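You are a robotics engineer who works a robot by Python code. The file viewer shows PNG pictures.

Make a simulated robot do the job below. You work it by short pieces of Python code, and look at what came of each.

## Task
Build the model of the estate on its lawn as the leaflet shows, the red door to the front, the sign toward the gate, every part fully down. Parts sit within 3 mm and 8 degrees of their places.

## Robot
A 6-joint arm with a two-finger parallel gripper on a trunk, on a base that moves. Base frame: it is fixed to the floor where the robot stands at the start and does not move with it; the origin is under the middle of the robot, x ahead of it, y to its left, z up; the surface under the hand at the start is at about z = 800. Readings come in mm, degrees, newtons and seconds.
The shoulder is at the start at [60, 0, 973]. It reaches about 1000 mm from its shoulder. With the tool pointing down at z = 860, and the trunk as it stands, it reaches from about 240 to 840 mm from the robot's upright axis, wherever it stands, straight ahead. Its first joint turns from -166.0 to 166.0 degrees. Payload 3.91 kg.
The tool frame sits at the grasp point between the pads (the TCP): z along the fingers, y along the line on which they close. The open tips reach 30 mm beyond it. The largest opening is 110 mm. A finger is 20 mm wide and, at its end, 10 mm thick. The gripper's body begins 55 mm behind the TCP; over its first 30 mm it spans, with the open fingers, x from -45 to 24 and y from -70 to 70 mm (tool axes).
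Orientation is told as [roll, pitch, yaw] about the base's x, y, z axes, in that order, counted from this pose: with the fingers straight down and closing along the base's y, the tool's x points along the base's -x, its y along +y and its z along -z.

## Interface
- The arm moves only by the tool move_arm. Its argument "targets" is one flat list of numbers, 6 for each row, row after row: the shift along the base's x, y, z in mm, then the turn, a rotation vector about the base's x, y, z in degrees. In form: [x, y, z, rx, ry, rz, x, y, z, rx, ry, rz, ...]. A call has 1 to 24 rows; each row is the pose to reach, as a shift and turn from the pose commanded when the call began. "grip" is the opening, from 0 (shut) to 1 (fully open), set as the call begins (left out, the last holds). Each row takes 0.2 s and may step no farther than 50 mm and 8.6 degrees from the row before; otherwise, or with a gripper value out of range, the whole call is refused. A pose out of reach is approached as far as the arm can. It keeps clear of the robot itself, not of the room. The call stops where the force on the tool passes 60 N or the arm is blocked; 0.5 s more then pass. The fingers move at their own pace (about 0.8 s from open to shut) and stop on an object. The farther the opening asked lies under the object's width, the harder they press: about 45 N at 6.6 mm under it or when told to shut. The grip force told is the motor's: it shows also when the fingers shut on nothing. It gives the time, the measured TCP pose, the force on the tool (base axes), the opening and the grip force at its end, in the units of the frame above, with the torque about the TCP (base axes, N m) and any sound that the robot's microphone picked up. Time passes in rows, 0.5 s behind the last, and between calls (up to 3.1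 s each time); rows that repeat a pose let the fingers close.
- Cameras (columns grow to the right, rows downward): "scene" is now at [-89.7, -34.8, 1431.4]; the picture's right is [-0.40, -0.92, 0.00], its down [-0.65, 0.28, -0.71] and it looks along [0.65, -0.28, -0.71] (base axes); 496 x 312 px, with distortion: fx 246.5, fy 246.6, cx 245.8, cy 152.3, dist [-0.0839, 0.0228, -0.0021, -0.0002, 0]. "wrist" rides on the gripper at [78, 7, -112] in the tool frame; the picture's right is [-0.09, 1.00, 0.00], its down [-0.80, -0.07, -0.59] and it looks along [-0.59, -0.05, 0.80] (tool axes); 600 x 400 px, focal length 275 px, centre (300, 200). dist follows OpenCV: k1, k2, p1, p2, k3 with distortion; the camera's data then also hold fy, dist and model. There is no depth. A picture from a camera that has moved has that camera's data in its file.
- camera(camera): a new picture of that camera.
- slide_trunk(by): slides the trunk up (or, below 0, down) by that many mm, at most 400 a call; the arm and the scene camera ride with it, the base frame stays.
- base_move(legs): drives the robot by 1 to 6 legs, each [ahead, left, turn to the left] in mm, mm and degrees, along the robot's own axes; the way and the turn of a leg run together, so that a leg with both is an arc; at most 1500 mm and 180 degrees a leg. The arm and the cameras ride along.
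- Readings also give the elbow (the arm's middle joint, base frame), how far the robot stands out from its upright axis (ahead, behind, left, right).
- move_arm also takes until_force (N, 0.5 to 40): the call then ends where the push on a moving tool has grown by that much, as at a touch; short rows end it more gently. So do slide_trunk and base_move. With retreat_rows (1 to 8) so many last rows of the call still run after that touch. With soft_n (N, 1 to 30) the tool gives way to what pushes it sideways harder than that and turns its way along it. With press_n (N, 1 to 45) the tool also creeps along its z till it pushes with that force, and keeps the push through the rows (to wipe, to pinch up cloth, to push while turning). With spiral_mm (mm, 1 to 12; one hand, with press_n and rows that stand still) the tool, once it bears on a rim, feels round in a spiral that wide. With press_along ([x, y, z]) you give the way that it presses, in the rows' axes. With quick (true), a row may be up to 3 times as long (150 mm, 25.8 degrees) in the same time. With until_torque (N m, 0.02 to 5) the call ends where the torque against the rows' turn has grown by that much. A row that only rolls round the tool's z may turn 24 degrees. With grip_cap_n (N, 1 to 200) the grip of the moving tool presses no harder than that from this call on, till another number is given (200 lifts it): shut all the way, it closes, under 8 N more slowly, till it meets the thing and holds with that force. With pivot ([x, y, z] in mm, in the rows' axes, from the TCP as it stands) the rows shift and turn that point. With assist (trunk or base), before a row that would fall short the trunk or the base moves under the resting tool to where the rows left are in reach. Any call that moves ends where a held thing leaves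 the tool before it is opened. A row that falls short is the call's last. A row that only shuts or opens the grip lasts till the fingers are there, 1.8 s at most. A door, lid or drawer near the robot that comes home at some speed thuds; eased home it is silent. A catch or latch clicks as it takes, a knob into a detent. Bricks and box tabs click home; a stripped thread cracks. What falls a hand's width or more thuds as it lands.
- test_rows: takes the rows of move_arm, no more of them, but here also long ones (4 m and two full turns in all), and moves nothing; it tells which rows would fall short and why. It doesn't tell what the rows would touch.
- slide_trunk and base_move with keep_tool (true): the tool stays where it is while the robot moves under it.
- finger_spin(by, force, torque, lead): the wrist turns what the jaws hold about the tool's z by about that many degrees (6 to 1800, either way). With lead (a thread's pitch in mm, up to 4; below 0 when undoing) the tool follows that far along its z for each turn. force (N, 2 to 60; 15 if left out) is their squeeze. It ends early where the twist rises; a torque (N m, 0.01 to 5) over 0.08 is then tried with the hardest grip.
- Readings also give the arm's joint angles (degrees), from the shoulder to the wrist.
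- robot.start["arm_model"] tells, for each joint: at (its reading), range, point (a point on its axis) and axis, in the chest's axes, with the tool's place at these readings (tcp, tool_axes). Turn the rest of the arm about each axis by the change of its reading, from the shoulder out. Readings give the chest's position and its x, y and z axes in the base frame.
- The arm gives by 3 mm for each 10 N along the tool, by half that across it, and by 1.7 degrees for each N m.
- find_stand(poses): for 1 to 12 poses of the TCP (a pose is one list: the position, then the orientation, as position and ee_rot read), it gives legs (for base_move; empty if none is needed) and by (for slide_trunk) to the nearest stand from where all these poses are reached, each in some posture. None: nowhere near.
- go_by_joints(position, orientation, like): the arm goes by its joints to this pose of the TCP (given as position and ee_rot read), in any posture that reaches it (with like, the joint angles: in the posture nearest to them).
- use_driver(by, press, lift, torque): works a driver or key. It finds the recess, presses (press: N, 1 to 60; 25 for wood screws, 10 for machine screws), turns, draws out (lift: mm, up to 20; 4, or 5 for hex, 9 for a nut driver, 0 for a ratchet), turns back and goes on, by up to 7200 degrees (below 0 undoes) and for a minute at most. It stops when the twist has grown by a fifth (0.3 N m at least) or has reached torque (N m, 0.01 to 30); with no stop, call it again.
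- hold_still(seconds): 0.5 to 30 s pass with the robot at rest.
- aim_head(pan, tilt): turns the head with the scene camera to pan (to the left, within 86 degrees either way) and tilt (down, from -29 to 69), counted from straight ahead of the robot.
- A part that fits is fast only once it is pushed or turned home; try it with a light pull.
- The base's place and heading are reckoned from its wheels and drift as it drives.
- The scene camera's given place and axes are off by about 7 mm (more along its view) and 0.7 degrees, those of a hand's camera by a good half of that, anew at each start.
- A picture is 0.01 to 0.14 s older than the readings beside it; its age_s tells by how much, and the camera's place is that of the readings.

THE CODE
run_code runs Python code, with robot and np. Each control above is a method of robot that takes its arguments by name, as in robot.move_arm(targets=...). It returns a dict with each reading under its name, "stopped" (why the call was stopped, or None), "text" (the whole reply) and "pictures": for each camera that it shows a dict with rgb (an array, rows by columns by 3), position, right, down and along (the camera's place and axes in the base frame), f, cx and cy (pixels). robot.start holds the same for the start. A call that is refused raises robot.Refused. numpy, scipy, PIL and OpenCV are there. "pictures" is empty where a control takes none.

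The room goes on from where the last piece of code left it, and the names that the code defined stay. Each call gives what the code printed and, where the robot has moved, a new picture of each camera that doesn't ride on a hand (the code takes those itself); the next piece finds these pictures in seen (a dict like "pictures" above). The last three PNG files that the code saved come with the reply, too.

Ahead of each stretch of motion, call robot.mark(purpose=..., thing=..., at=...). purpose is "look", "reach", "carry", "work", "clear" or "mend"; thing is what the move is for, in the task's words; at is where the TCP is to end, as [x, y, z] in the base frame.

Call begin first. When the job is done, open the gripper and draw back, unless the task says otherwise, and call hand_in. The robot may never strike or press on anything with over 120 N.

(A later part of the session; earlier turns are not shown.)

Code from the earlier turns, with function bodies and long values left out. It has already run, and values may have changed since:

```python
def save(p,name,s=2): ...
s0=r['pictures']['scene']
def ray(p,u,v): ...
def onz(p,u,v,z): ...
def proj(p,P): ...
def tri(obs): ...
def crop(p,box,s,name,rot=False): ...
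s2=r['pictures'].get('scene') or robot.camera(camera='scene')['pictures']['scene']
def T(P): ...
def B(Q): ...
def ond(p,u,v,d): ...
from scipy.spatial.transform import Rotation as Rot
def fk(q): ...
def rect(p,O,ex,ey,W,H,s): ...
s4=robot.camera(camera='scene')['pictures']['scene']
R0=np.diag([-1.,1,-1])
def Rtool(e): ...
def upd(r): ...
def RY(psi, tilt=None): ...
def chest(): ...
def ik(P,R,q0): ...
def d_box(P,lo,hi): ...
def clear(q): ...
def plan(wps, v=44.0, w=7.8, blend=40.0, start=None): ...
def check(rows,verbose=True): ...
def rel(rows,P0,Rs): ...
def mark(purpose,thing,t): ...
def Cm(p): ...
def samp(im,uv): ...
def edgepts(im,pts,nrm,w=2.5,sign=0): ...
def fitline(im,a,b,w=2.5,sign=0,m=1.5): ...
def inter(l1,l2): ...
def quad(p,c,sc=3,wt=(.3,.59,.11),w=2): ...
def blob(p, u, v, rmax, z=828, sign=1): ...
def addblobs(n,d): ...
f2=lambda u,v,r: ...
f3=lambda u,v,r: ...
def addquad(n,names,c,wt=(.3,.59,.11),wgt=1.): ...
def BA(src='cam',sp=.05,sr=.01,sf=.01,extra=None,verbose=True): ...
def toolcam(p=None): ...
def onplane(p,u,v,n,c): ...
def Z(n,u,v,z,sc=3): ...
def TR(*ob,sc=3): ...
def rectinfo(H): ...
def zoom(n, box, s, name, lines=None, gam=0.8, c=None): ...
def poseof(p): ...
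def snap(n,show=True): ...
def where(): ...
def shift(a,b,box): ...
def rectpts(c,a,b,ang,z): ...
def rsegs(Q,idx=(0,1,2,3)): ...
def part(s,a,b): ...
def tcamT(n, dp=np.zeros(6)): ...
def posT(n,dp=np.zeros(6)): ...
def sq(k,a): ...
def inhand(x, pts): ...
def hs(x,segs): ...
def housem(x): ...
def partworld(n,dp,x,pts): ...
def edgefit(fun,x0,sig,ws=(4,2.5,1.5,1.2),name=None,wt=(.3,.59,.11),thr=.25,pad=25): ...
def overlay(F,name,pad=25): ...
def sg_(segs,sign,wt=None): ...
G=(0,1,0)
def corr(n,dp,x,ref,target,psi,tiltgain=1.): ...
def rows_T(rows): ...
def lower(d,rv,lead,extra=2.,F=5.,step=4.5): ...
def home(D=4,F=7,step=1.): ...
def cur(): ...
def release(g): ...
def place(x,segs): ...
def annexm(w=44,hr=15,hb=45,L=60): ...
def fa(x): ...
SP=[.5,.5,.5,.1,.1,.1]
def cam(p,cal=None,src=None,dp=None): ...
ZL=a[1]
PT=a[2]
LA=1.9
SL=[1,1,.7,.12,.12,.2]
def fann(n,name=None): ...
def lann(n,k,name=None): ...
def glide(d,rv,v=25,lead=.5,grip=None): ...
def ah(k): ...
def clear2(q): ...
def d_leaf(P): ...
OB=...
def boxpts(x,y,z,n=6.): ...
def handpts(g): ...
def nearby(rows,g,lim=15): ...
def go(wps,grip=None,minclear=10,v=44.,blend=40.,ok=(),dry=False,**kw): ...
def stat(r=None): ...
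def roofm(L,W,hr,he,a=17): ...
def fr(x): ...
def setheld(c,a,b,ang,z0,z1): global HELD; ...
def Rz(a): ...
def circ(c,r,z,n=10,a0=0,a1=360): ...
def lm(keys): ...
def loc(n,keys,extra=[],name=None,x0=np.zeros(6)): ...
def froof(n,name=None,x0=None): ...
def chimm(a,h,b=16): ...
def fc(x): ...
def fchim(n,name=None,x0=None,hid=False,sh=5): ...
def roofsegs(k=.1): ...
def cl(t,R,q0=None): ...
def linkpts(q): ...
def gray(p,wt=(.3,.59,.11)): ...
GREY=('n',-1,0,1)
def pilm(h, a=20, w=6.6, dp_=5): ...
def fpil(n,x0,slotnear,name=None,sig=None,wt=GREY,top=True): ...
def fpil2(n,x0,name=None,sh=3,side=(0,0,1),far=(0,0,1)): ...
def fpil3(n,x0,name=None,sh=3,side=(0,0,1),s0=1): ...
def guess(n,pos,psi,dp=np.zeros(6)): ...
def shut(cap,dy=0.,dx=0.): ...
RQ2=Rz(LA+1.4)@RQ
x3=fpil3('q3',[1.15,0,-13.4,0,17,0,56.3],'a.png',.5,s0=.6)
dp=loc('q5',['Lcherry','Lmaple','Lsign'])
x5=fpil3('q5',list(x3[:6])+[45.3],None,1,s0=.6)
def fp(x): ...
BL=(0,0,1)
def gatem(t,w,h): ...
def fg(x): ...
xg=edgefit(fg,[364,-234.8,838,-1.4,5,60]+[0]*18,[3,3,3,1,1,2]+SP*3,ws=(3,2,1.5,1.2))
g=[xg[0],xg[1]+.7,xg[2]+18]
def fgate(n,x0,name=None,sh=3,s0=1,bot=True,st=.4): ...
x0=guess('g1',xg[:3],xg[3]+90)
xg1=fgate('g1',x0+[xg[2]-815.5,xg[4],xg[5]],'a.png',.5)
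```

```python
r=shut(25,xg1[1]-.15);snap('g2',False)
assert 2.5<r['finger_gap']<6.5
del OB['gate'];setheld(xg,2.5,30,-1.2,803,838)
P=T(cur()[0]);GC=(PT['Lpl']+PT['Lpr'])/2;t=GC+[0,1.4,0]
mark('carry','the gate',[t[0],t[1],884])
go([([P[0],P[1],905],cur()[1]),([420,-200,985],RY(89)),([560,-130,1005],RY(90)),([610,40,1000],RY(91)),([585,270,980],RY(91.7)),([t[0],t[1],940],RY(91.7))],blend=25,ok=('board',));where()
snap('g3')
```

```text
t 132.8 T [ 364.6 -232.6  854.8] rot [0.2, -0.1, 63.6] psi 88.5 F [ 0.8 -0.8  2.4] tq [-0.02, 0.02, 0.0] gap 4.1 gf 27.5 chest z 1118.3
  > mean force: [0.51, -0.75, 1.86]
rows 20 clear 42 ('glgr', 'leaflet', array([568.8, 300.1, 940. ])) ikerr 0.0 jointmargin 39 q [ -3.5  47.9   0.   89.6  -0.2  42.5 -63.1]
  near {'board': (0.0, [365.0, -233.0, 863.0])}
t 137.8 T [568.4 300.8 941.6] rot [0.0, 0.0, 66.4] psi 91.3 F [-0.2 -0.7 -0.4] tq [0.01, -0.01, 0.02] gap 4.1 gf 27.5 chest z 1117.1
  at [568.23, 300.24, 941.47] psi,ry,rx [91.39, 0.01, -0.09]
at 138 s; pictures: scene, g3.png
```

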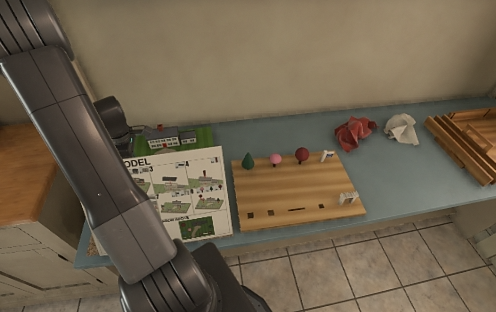

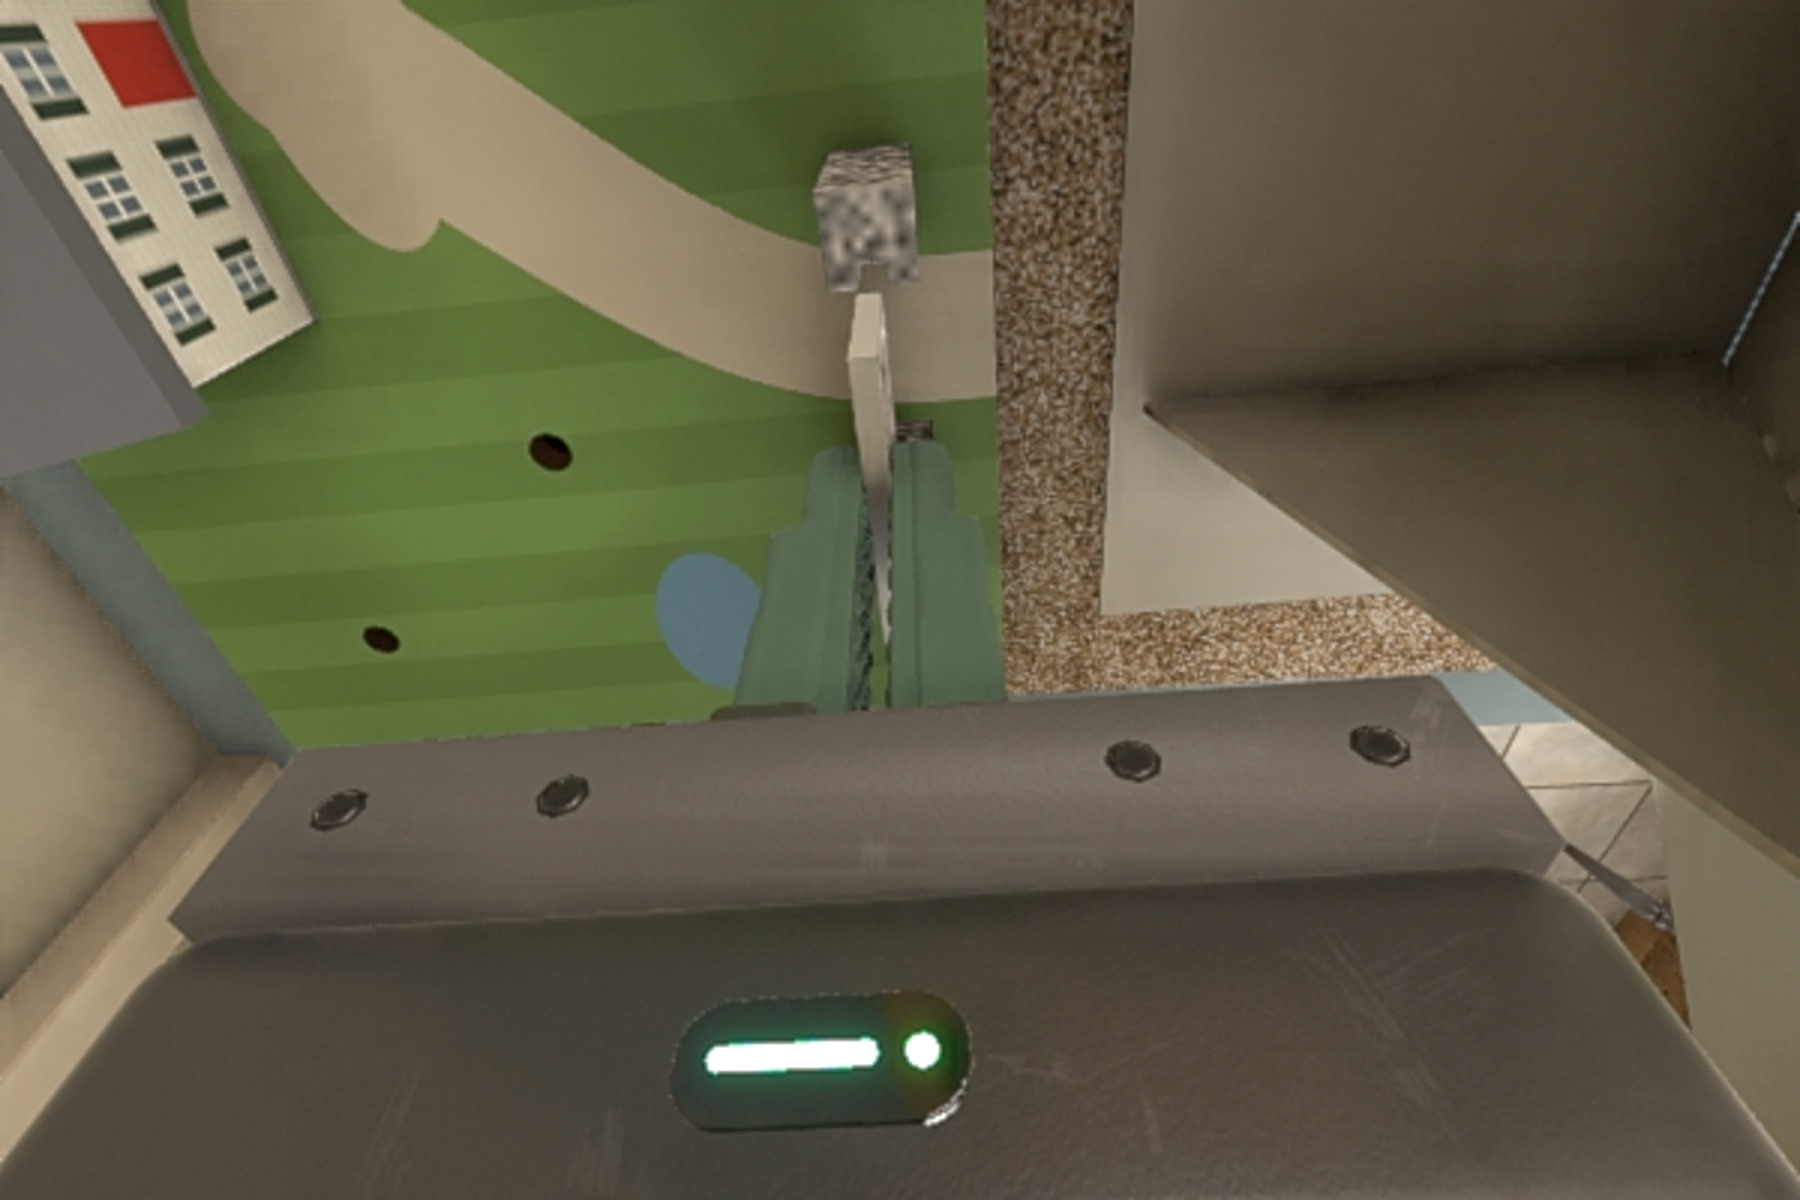

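```python
def fgate(n,x0,name=None,sh=3,s0=1,bot=True,st=.6):
    def m(x):
        a=gatem(x[7],x[8],x[6]);S=sg_([part(a['top'][2],.7,1),a['v'][3]]+([a['bot'][3]] if bot else []),1,BL)+[a['top'][3],part(a['top'][0],0,.3),a['v'][0][::-1]]
        return place([0,0,0,-90],S)
    return edgefit(lambda x:[(toolcam(n),hs(x,m(x)))],x0,[s0,.3,.4,.4,st,.25,sh,.1,.05],name=name,ws=(3,2,1.5,1.2))
xg2=fgate('g2',[-1.5,.15,-19,0,.2,0,21.6,4.9,59.9],None,.5)
xg3=fgate('g3',[-1.5,.15,-19,0,.2,0,33,4.9,59.9],'a.png',1.5)
PRP=np.array([569.5,263,869.3,181.9])
def floc(n,name=None,slot=True):
    def f(x):
        m=pilm(45,20,6.4,5.15)
        return [(tcamT(n,x[:6]),lm(['Lcherry','Lmaple'])+place(x[6:10],sg_([m['top'][0],m['top'][2]]+(m['slot'] if slot else [m['slot'][0],m['slot'][4]]),1,GREY))+place([*PT['Lpr'][:2],869.3,181.9],sg_([m['bot'][1],part(m['v'][1],.5,1),part(m['v'][2],.5,1)],0,GREY)))]
    x=edgefit(f,np.r_[np.zeros(6),PRP],SL+[.3,.3,.3,.3],ws=(3,2,1.5,1.2))
    if name:c,S=f(x)[0];overlay([(c,S[20:])],name,22)
    return x[:6],x[6:]
dp,pr_=floc('g3','b.png')
tg=[(pr_[0]+567.8)/2,(pr_[1]+334.9)/2]
d,rv=corr('g3',dp,xg3,[0,0,-xg3[6]],[*tg,831],90+np.degrees(np.arctan2(pr_[0]-567.8,72)),.5)
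zoom('g3',(780,210,990,720),7,'c.png')
```

```text
fit [-2.03, 0.23, -19.01, 0.08, 0.58, -0.06, 21.87, 4.9, 59.9] 
  sd [0.18, 0.11, 0.39, 0.34, 0.44, 0.22, 0.45, 0.08, 0.05] 
  res [-0.1, 0.1, -0.2, 0.1, 0.1, -0.4]
fit [-2.11, 0.26, -19.0, 0.15, 0.32, -0.07, 33.61, 4.96, 59.9] 
  sd [0.19, 0.12, 0.39, 0.29, 0.46, 0.23, 1.0, 0.09, 0.05] 
  res [-0.2, 0.0, 0.0, -0.0, -0.4, -0.6]
fit [0.88, 0.5, -0.73, 0.01, 0.02, -0.02, 569.51, 262.93, 869.27, 181.87] 
  sd [0.21, 0.24, 0.42, 0.1, 0.09, 0.05, 0.16, 0.18, 0.29, 0.27] 
  res [-0.3, -0.1, 0.1, 0.0, 0.2, -0.1, 0.0, 0.0, -0.0, -0.1, 0.2, 0.1, 0.2, 0.1, 0.1, 0.1, 0.1, 0.1, 0.2, 0.2, -0.0, -0.1, 0.0, 0.0, -0.2, -1.2, 0.2, -0.9, 0.3, 0.2]
part at [568.79, 298.35, 888.14] shift [-0.21, 0.37, -57.13] turn [0.2, -0.08, 0.07]
at 138 s; pictures: a.png, b.png, c.png
```

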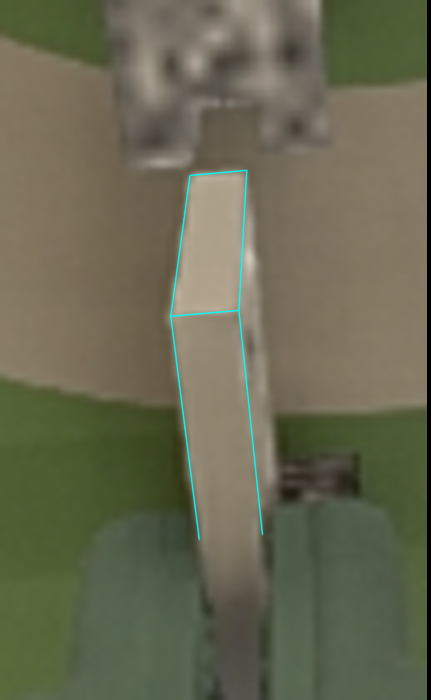

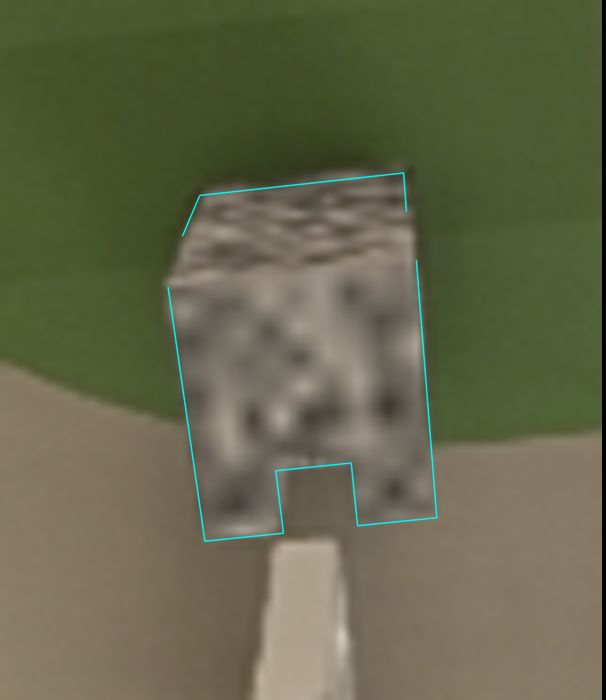

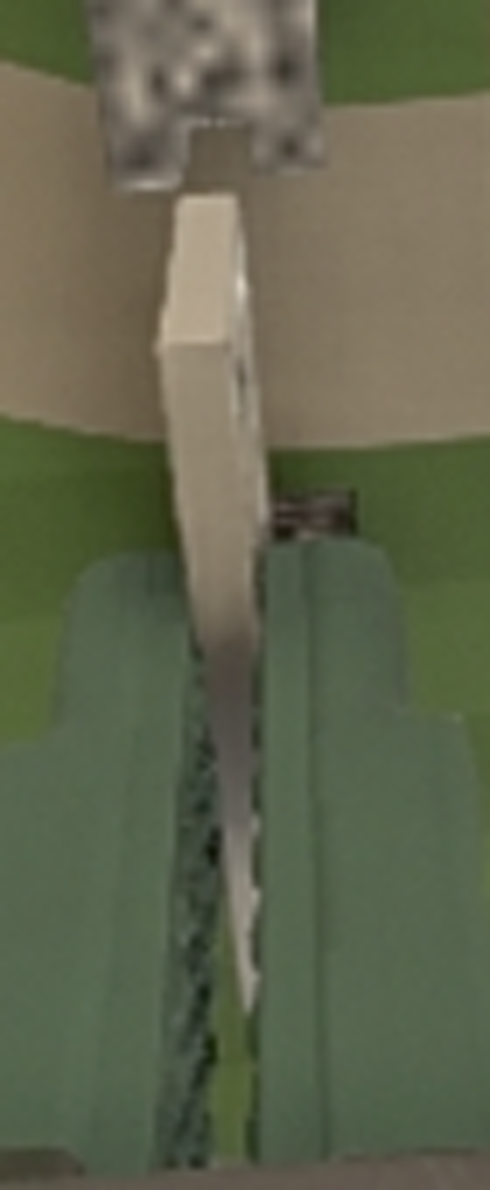

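```python
r=lower(d,rv,8,extra=7,F=4,step=3.6);snap('g4')
```

```text
t 141.9 T [567.7 299.6 883.6] rot [0.0, 0.0, 66.4] psi 91.3 F [-0.7 -0.3 -0.1] tq [0.02, 0.05, 0.0] gap 4.1 gf 27.1 chest z 1117.0
  > stopped in row 18: the force on the tool changed by as much as was asked; the commanded pose now lies on the row's line, as far along as the tool got
  at [567.91, 299.74, 883.43] psi,ry,rx [91.34, -0.05, -0.06]
at 142 s; pictures: scene, g4.png
```

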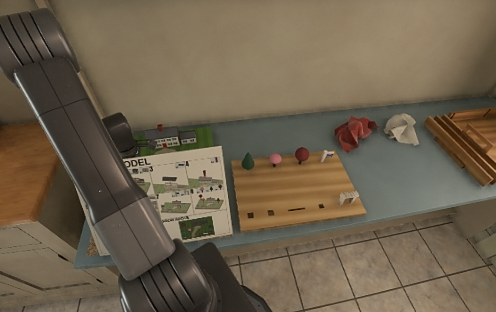

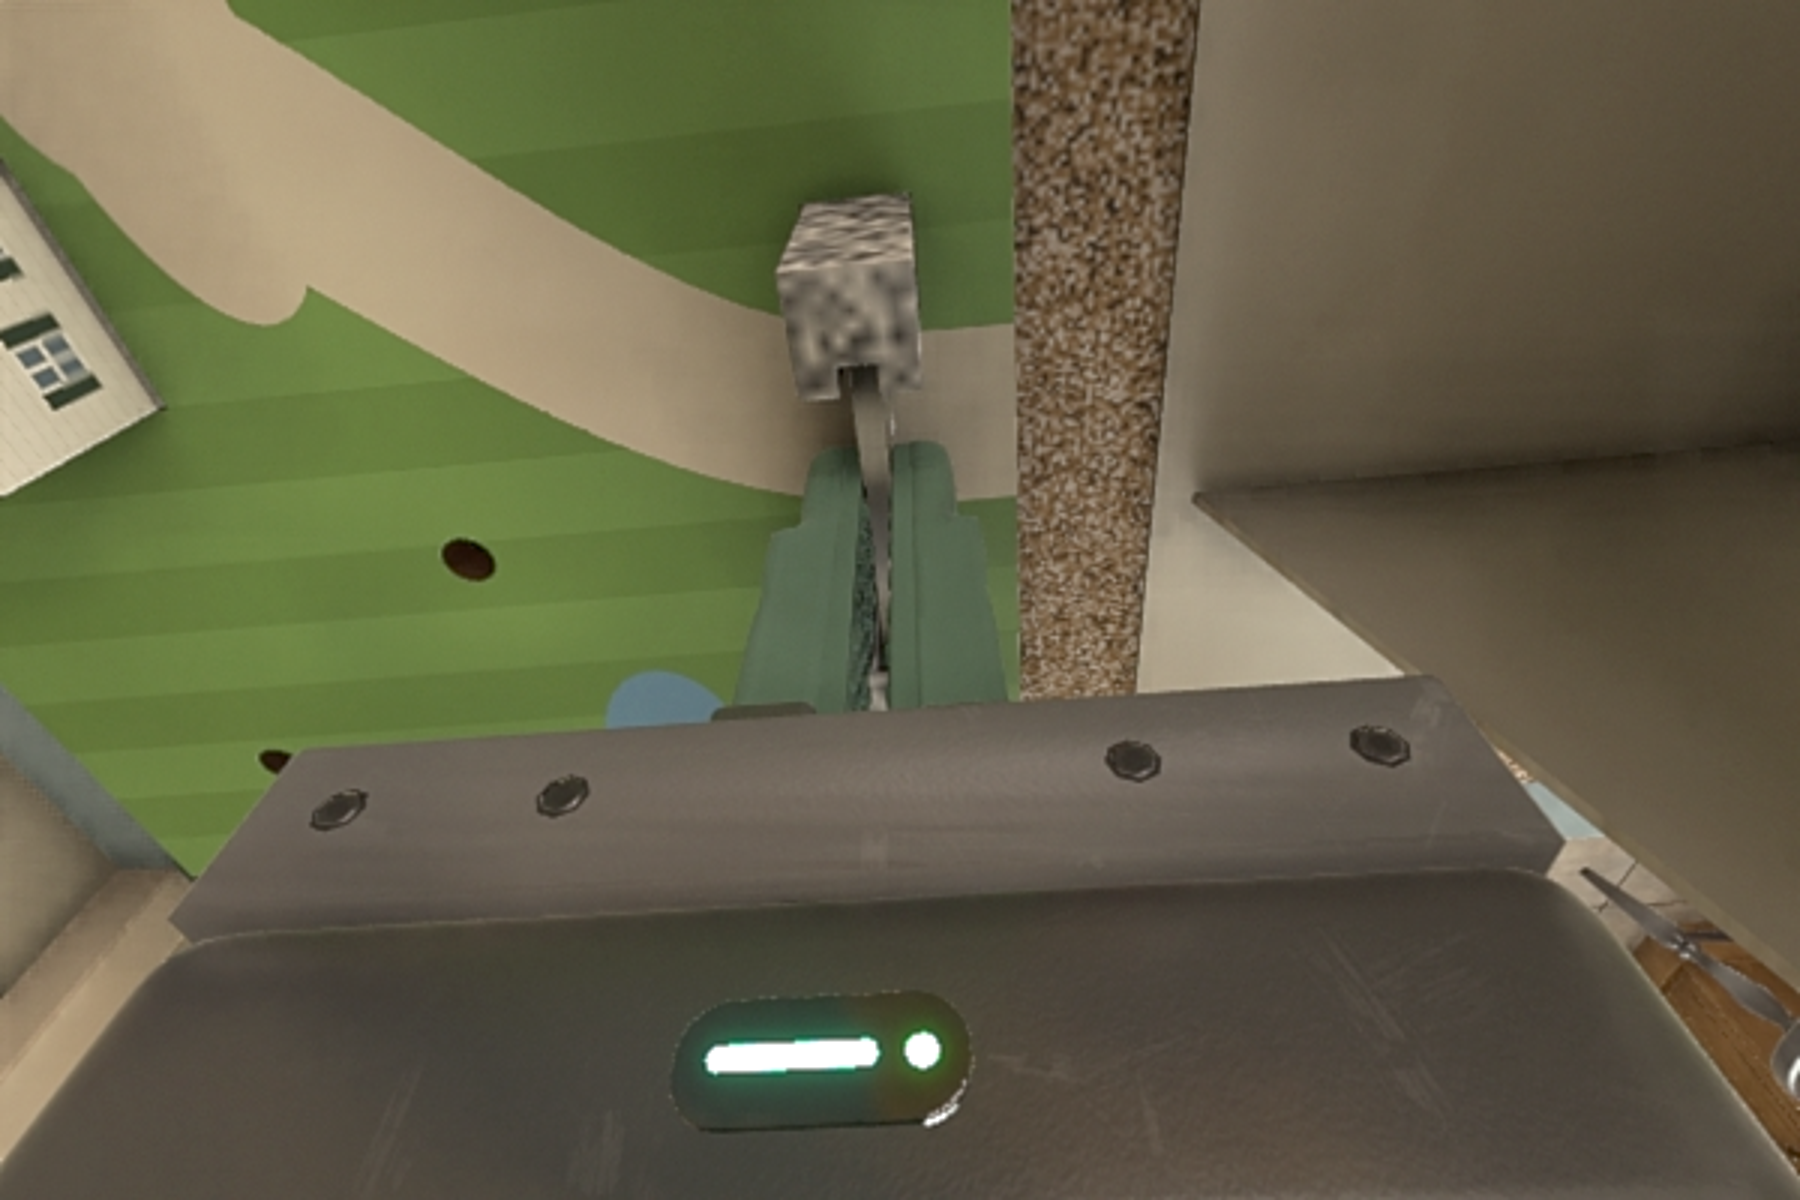

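```python
print('sign foot',Z('b2',783,661,815.5),Z('b2',812,660,815.5),'top',T(tri([(s0,140+1245/6,90+303/6),(s2,115+890/8,125+115/8),(s4,975/3,453/3)])[0]),onplane(tcamT('b1'),330/3,622/3,[1,0,0],557))
zoom('b1',(290,520,520,680),12,'a.png')
HELD=None
mark('clear','the gate',[568,299,940])
release(30);snap('g5',False)
OB['gate']=(568.8,298.7,2.5,30,LA,865);OB['sign']=(557,-428,7,22,-1.4,890)
mark('reach','the sign',[557,-414,895])
go([([568,299,940],RY(91.4)),([600,100,995],RY(91)),([570,-250,1005],RY(89.5)),([550,-405,985],RY(88.6)),([548,-414,945],RY(88.6))],blend=35);where()
snap('s0')
```

```text
sign foot [ 554.8 -406.2  815.5] [ 554.3 -393.2  815.5] top [ 547.3 -397.5  881.1] [ 557.  -438.7  864.5]
t 142.8 T [568.1 299.5 883.2] rot [0.0, 0.1, 67.0] psi 91.9 F [ 0.2  1.2 -1. ] tq [0.0, -0.01, 0.03] gap 29.9 gf 0.1 chest z 1117.1
  > mean force: [-0.26, -0.18, 0.55]
rows 21 clear 28 ('glgr', 'leaflet', array([567.9, 299.6, 900.2])) ikerr 0.0 jointmargin 38 q [  70.2   67.4    0.    44.1    0.1   68.5 -133.8]
  near {'pr': (14.4, [568.0, 300.0, 900.0]), 'gate': (11.5, [568.0, 300.0, 892.0])}
t 147.9 T [ 549.1 -413.   946.5] rot [0.0, -0.3, 63.5] psi 88.4 F [-0.1  0.  -0.3] tq [0.0, 0.01, -0.01] gap 29.9 gf 0.0 chest z 1117.2
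  at [549.48, -413.96, 946.57] psi,ry,rx [88.48, -0.05, 0.31]
at 148 s; pictures: scene, a.png, s0.png
```

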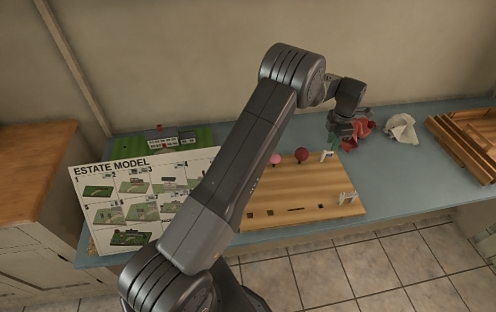

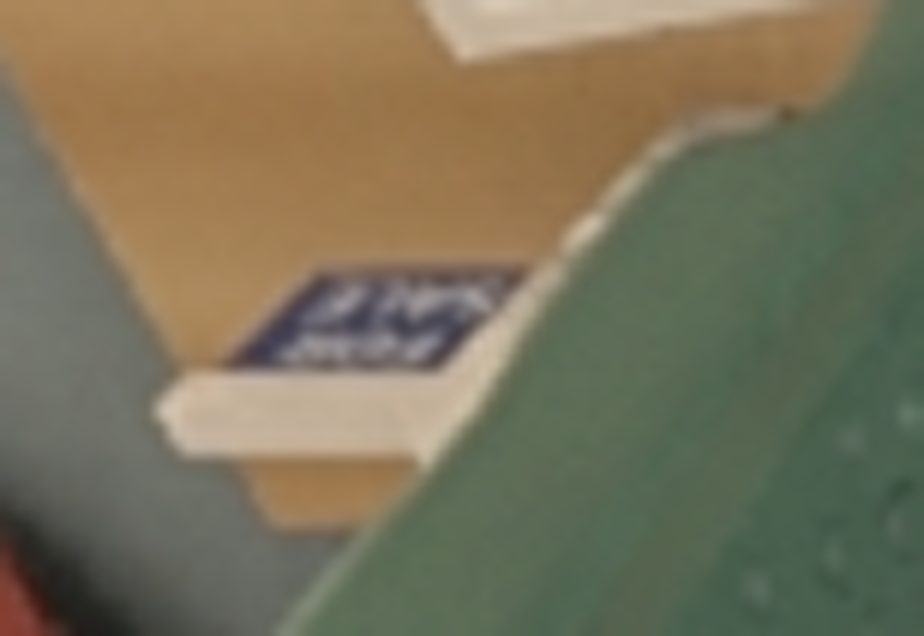

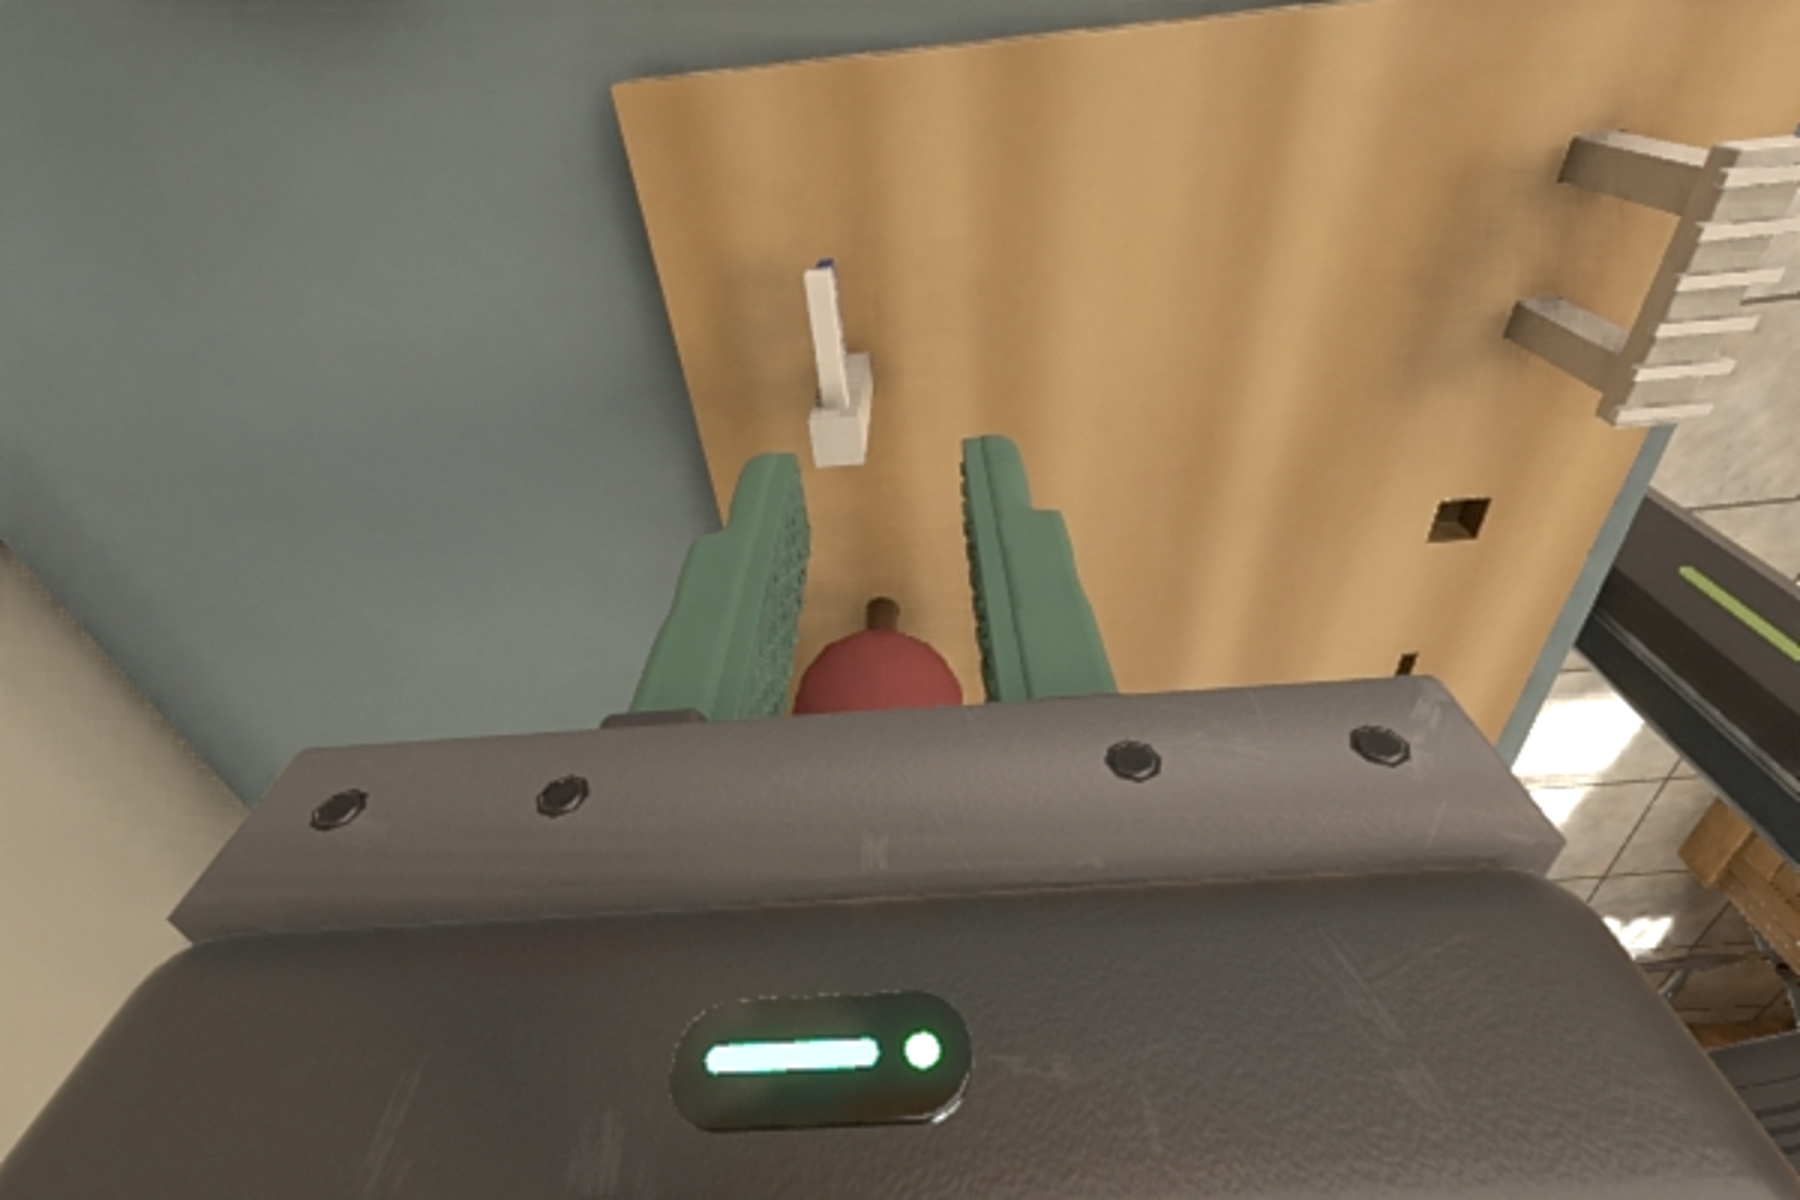

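```python
def signm(h,a=12,al=39,ad=4,aw=6):
    m=gatem(a,a,h);m['arm']=[(np.array([-aw/2,-al,-ad]),np.array([-aw/2,-8,-ad])),(np.array([aw/2,-8,-ad]),np.array([aw/2,-al,-ad]))];return m
def fs(x):
    m=signm(x[2]-815.5)
    return [(tcamT('s0'),place(x,sg_([m['top'][1],m['top'][2],m['v'][1][::-1],part(m['bot'][3],.55,1),m['arm'][1]],1,BL))),(tcamT('b2',x[4:10]),place(x,sg_([m['bot'][0],part(m['v'][0],.5,1)],1,BL)))]
print(onplane(tcamT('s0'),840/3,465/3,[0,1,0],-393.7),Z('s0',870,354,815.5))
z0=onplane(tcamT('s0'),840/3,465/3,[0,1,0],-393.7)[2]
xs=edgefit(fs,[560.5,-399.7,z0,-1.3]+[0]*6,[3,3,4,.5]+SP,name='a.png')
OB['sign']=(xs[0],xs[1]-17,6,23,-1.4,xs[2])
g=[xs[0],xs[1]+.5,xs[2]+14]
go([([g[0],g[1],g[2]+24],RY(88.7)),(g,RY(88.7))],v=25,blend=10);where();snap('s1',False)
def fsign(n,x0,name=None,sh=3,s0=1,sy=1,bot=True,st=.4):
    def m(x):
        a=signm(x[6]);S=sg_([a['top'][1],a['arm'][1],part(a['v'][0][::-1],0,.6)]+([part(a['bot'][3],.65,1)] if bot else []),1,BL)+[part(a['arm'][0],0,.2)]
        return place([0,0,0,-90],S)
    return edgefit(lambda x:[(toolcam(n),hs(x,m(x)))],x0,[s0,sy,.4,.4,st,.4,sh],name=name,ws=(3,2,1.5,1.2))
x0=guess('s1',xs[:3],xs[3]+90);print(np.round(x0,2))
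xs1=fsign('s1',x0+[xs[2]-815.5],'b.png',.5)
```

```text
[ 564.1 -393.7  861.5] [ 555.7 -405.8  815.5]
fit [563.13, -400.4, 863.28, -1.34, 0.22, 0.16, 0.16, 0.01, -0.04, 0.02] 
  sd [0.16, 0.2, 0.55, 0.34, 0.49, 0.39, 0.5, 0.09, 0.1, 0.09] 
  res [0.0, -1.2, -0.1, 0.0, 0.0, -1.4, -0.1]
rows 6 clear 157 ('shel', 'leaflet', array([ 563.1, -399.9,  877.3])) ikerr 0.0 jointmargin 39 q [  68.2   72.7    0.    44.6   -0.1   62.6 -131.9]
  near {'sign': (8.5, [563.0, -400.0, 891.0])}
t 149.4 T [ 562.9 -400.8  875.4] rot [-0.2, 0.1, 63.6] psi 88.5 F [-0.3  0.3 -0.2] tq [0.02, 0.01, 0.01] gap 29.9 gf 0.1 chest z 1117.2
  at [562.1, -400.34, 875.23] psi,ry,rx [88.52, -0.19, -0.04]
[ -0.   -1.  -11.9   0.2  -0.    0.1]
fit [0.97, 0.62, -11.7, 0.5, 0.18, 0.1, 47.99] 
  sd [0.3, 0.21, 0.38, 0.29, 0.39, 0.31, 0.49] 
  res [-0.1, -0.6, -0.2, -1.3, -0.2]
at 149 s; pictures: scene, a.png, b.png
```

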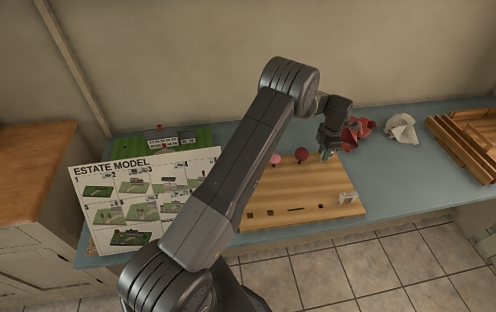

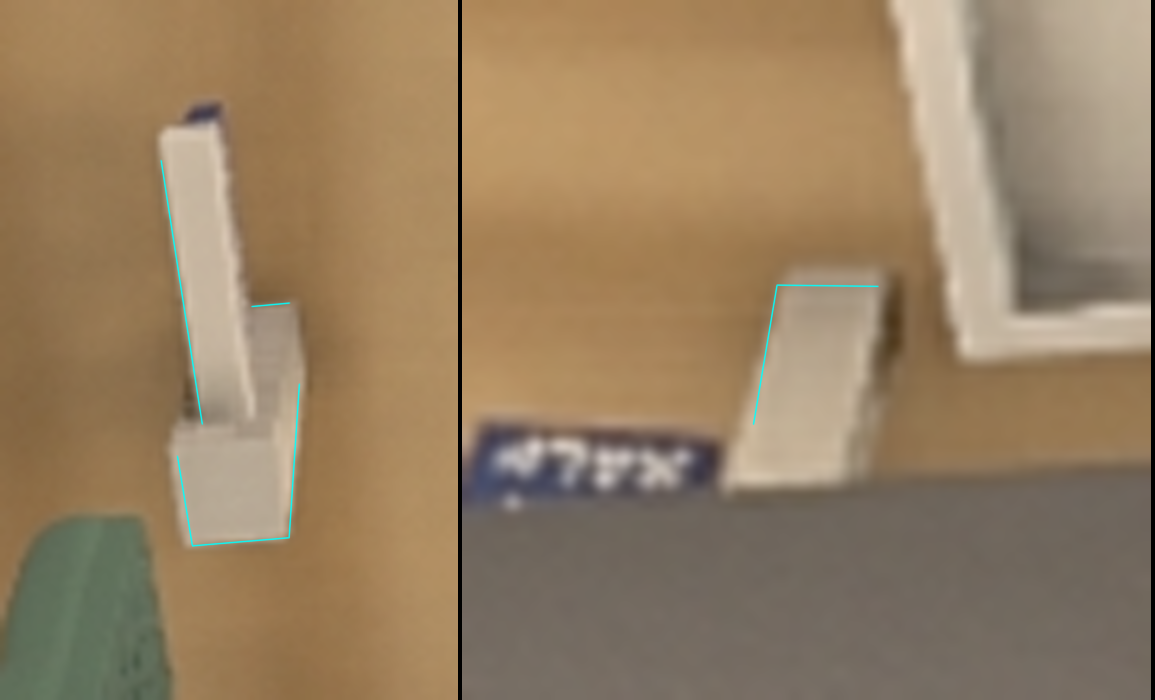

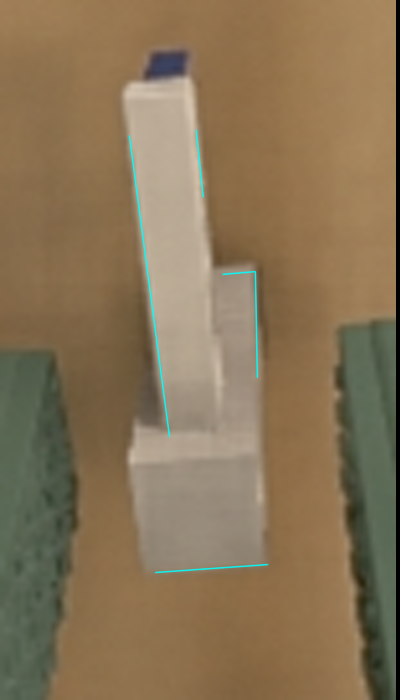

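```python
def fs(x):
    m=signm(x[2]-815.5,x[4]);t=m['top']
    return [(tcamT('s1'),place(x,sg_([t[1],t[2],part(m['v'][0][::-1],0,.4),part(m['bot'][3],.65,1)],1,BL)+sg_([t[3]],-1,BL))),
            (tcamT('s0',x[5:11]),place(x,sg_([t[1],t[2],m['v'][1][::-1],part(m['bot'][3],.55,1)],1,BL)+sg_([t[0]],-1,BL))),
            (tcamT('b2',x[11:17]),place(x,sg_([m['bot'][0],part(m['v'][0],.5,1)],1,BL)))]
xs=edgefit(fs,[562,-400,863.5,-1.3,12.3]+[0]*12,[3,3,4,.5,.6]+[.8,.8,.5,.13,.13,.13]*2,name='a.png')
x0=guess('s1',xs[:3],xs[3]+90);print(np.round(x0,2))
print(edgefit(lambda x:[(tcamT('l1'),sg_(rsegs(rectpts(x,x[2],x[3],x[4],ZL)),-1,G))],[565.1,416.5,12.6,12.6,LA],[2,2,2,2,2]))
```

```text
fit [562.01, -399.77, 862.99, -1.52, 13.38, -1.49, 0.91, 0.21, 0.02, 0.05, 0.02, 0.6, -0.08, 0.21, -0.02, -0.09, 0.01] 
  sd [0.1, 0.18, 0.34, 0.44, 0.14, 0.26, 0.36, 0.48, 0.13, 0.12, 0.13, 0.6, 0.52, 0.47, 0.12, 0.11, 0.12] 
  res [-0.2, -0.1, -0.2, 0.0, -0.2, 0.1, 0.1, 0.2, 1.3, 0.3, -0.1, 0.0]
[  0.6   0.1 -12.2   0.2  -0.   -0. ]
fit [565.11, 416.46, 12.88, 12.7, 1.78] 
  sd [0.15, 0.13, 0.3, 0.26, 1.3] 
  res [-0.0, 0.0, -0.0, 0.0]
[565.1 416.5  12.9  12.7   1.8]
at 149 s; pictures: a.png
```

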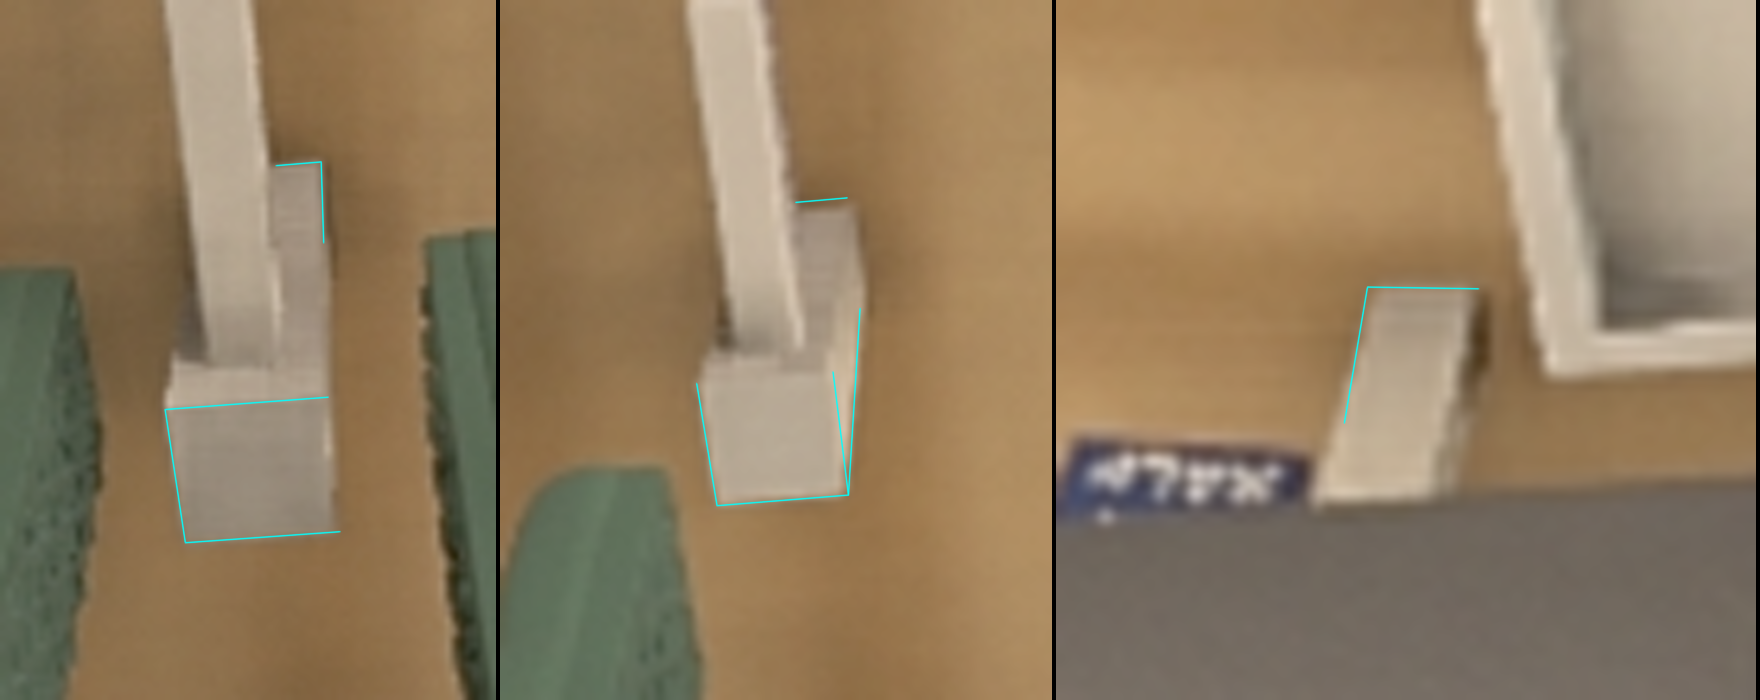

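```python
def place6(x,segs):
    R=Rot.from_rotvec(x[3:6],degrees=True);return [tuple(R.apply(np.array(s[:2],float))+x[:3])+tuple(s[2:]) for s in segs]
def fs(x):
    m=signm(x[2]-815.5,x[6]);t=m['top']
    return [(tcamT('s1'),place6(x,sg_([t[0],t[1],t[2],part(m['v'][0][::-1],0,.4),part(m['bot'][3],.65,1)],1,BL)+sg_([t[3]],-1,BL))),
            (tcamT('s0',x[7:13]),place6(x,sg_([t[1],t[2],m['v'][1][::-1],part(m['bot'][3],.55,1),m['bot'][0]],1,BL)+sg_([t[0]],-1,BL))),
            (tcamT('b2',x[13:19]),place6(x,sg_([m['bot'][0],part(m['v'][0],.5,1),part(m['v'][1][::-1],0,.5)],1,BL)))]
xs=edgefit(fs,[561.5,-403,870,3,0,-1.3,12.05]+[0]*12,[3,3,6,3,3,1,.1]+[.8,.8,.5,.13,.13,.13]*2,name='a.png')
def guess6(n,x,psi,dp=np.zeros(6)):
    P,R=posT(n,dp);A=R@R0;return [*(A.T@(np.array(x[:3])-P)),*Rot.from_matrix(A.T@Rot.from_rotvec(x[3:6],degrees=True).as_matrix()@Rz(psi)).as_rotvec(degrees=True)]
x0=guess6('s1',xs,90);print(np.round(x0,2))
```

```text
fit [561.5, -404.67, 870.63, 4.57, 0.49, -1.48, 12.12, -1.14, -0.1, -0.14, 0.01, 0.04, 0.01, 0.5, -0.78, 0.2, -0.07, -0.08, -0.05] 
  sd [0.14, 0.6, 0.95, 0.52, 0.22, 0.64, 0.09, 0.24, 0.34, 0.47, 0.12, 0.12, 0.13, 0.61, 0.49, 0.47, 0.12, 0.11, 0.12] 
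  res [-1.2, -0.0, -0.1, 0.0, 0.1, -0.1, -0.1, -0.2, 0.1, -0.0, -0.1, -0.0, -0.2, -0.0, -0.2]
[-4.3  0.5 -4.6  0.7 -4.6 -0. ]
at 149 s; pictures: a.png
```

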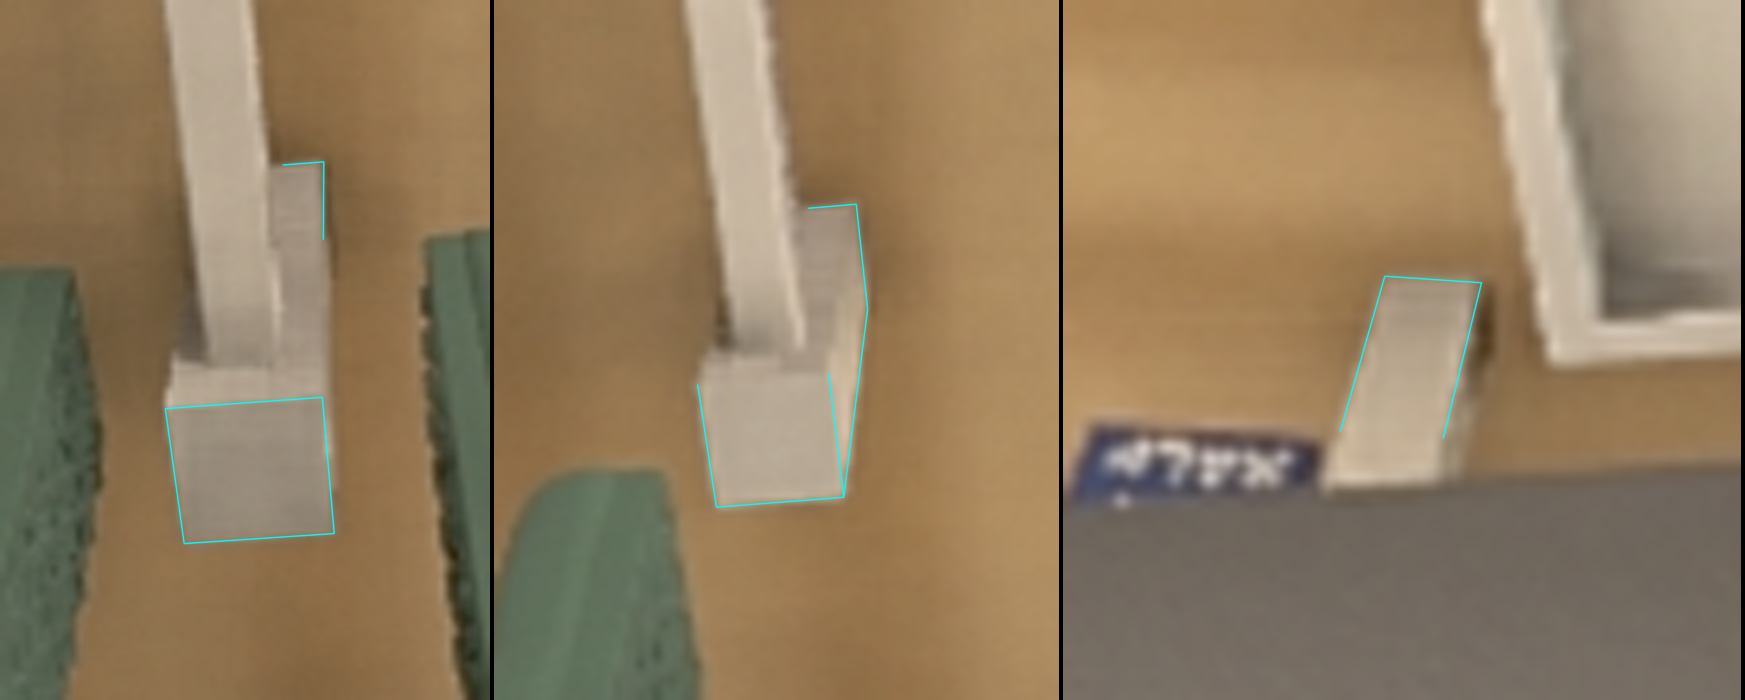

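```python
r=shut(25,.2);snap('s2',False)
assert 10<r['finger_gap']<13
del OB['sign'];setheld([561.5,-400.5],6,7,-1.4,803,871);h1=HELD;setheld([561,-428],3,18,-1.4,838,868);HELD=np.vstack([h1,HELD])
P=T(cur()[0]);t=PT['Lsign']+[0,3.9,0];RS=Rz(LA)@RY(90,[-4.6,0,0])
mark('carry','the sign',[t[0],t[1],884])
go([([P[0],P[1]-3.6,925],cur()[1]),([570,-385,1005],cur()[1]),([610,-100,1020],RY(90,[-2,0,0])),([610,150,1005],RS),([575,405,985],RS),([t[0],t[1],950],RS),([t[0],t[1],920],RS)],blend=25,ok=('board',));where()
snap('s3')
```

```text
t 151.8 T [ 562.7 -400.2  876.4] rot [-0.1, -0.1, 63.7] psi 88.6 F [-1.3  0.1 -0.6] tq [0.01, 0.01, 0.01] gap 11.3 gf 26.8 chest z 1117.2
  > mean force: [0.35, 1.0, 0.52]
rows 25 clear 48 ('glgr', 'leaflet', array([574.3, 400.9, 979.7])) ikerr 0.0 jointmargin 40 q [-16.   55.1   0.   78.4  -4.9  49.5 -47.7]
  near {'board': (0.0, [562.0, -401.0, 884.0])}
t 158.4 T [566.1 420.  921.3] rot [-0.1, 4.9, 67.0] psi 91.9 F [-0.3 -0.1  0.6] tq [-0.02, -0.02, 0.02] gap 11.2 gf 26.2 chest z 1118.3
  at [565.71, 419.51, 920.89] psi,ry,rx [91.84, -0.27, -4.91]
at 158 s; pictures: scene, s3.png
```

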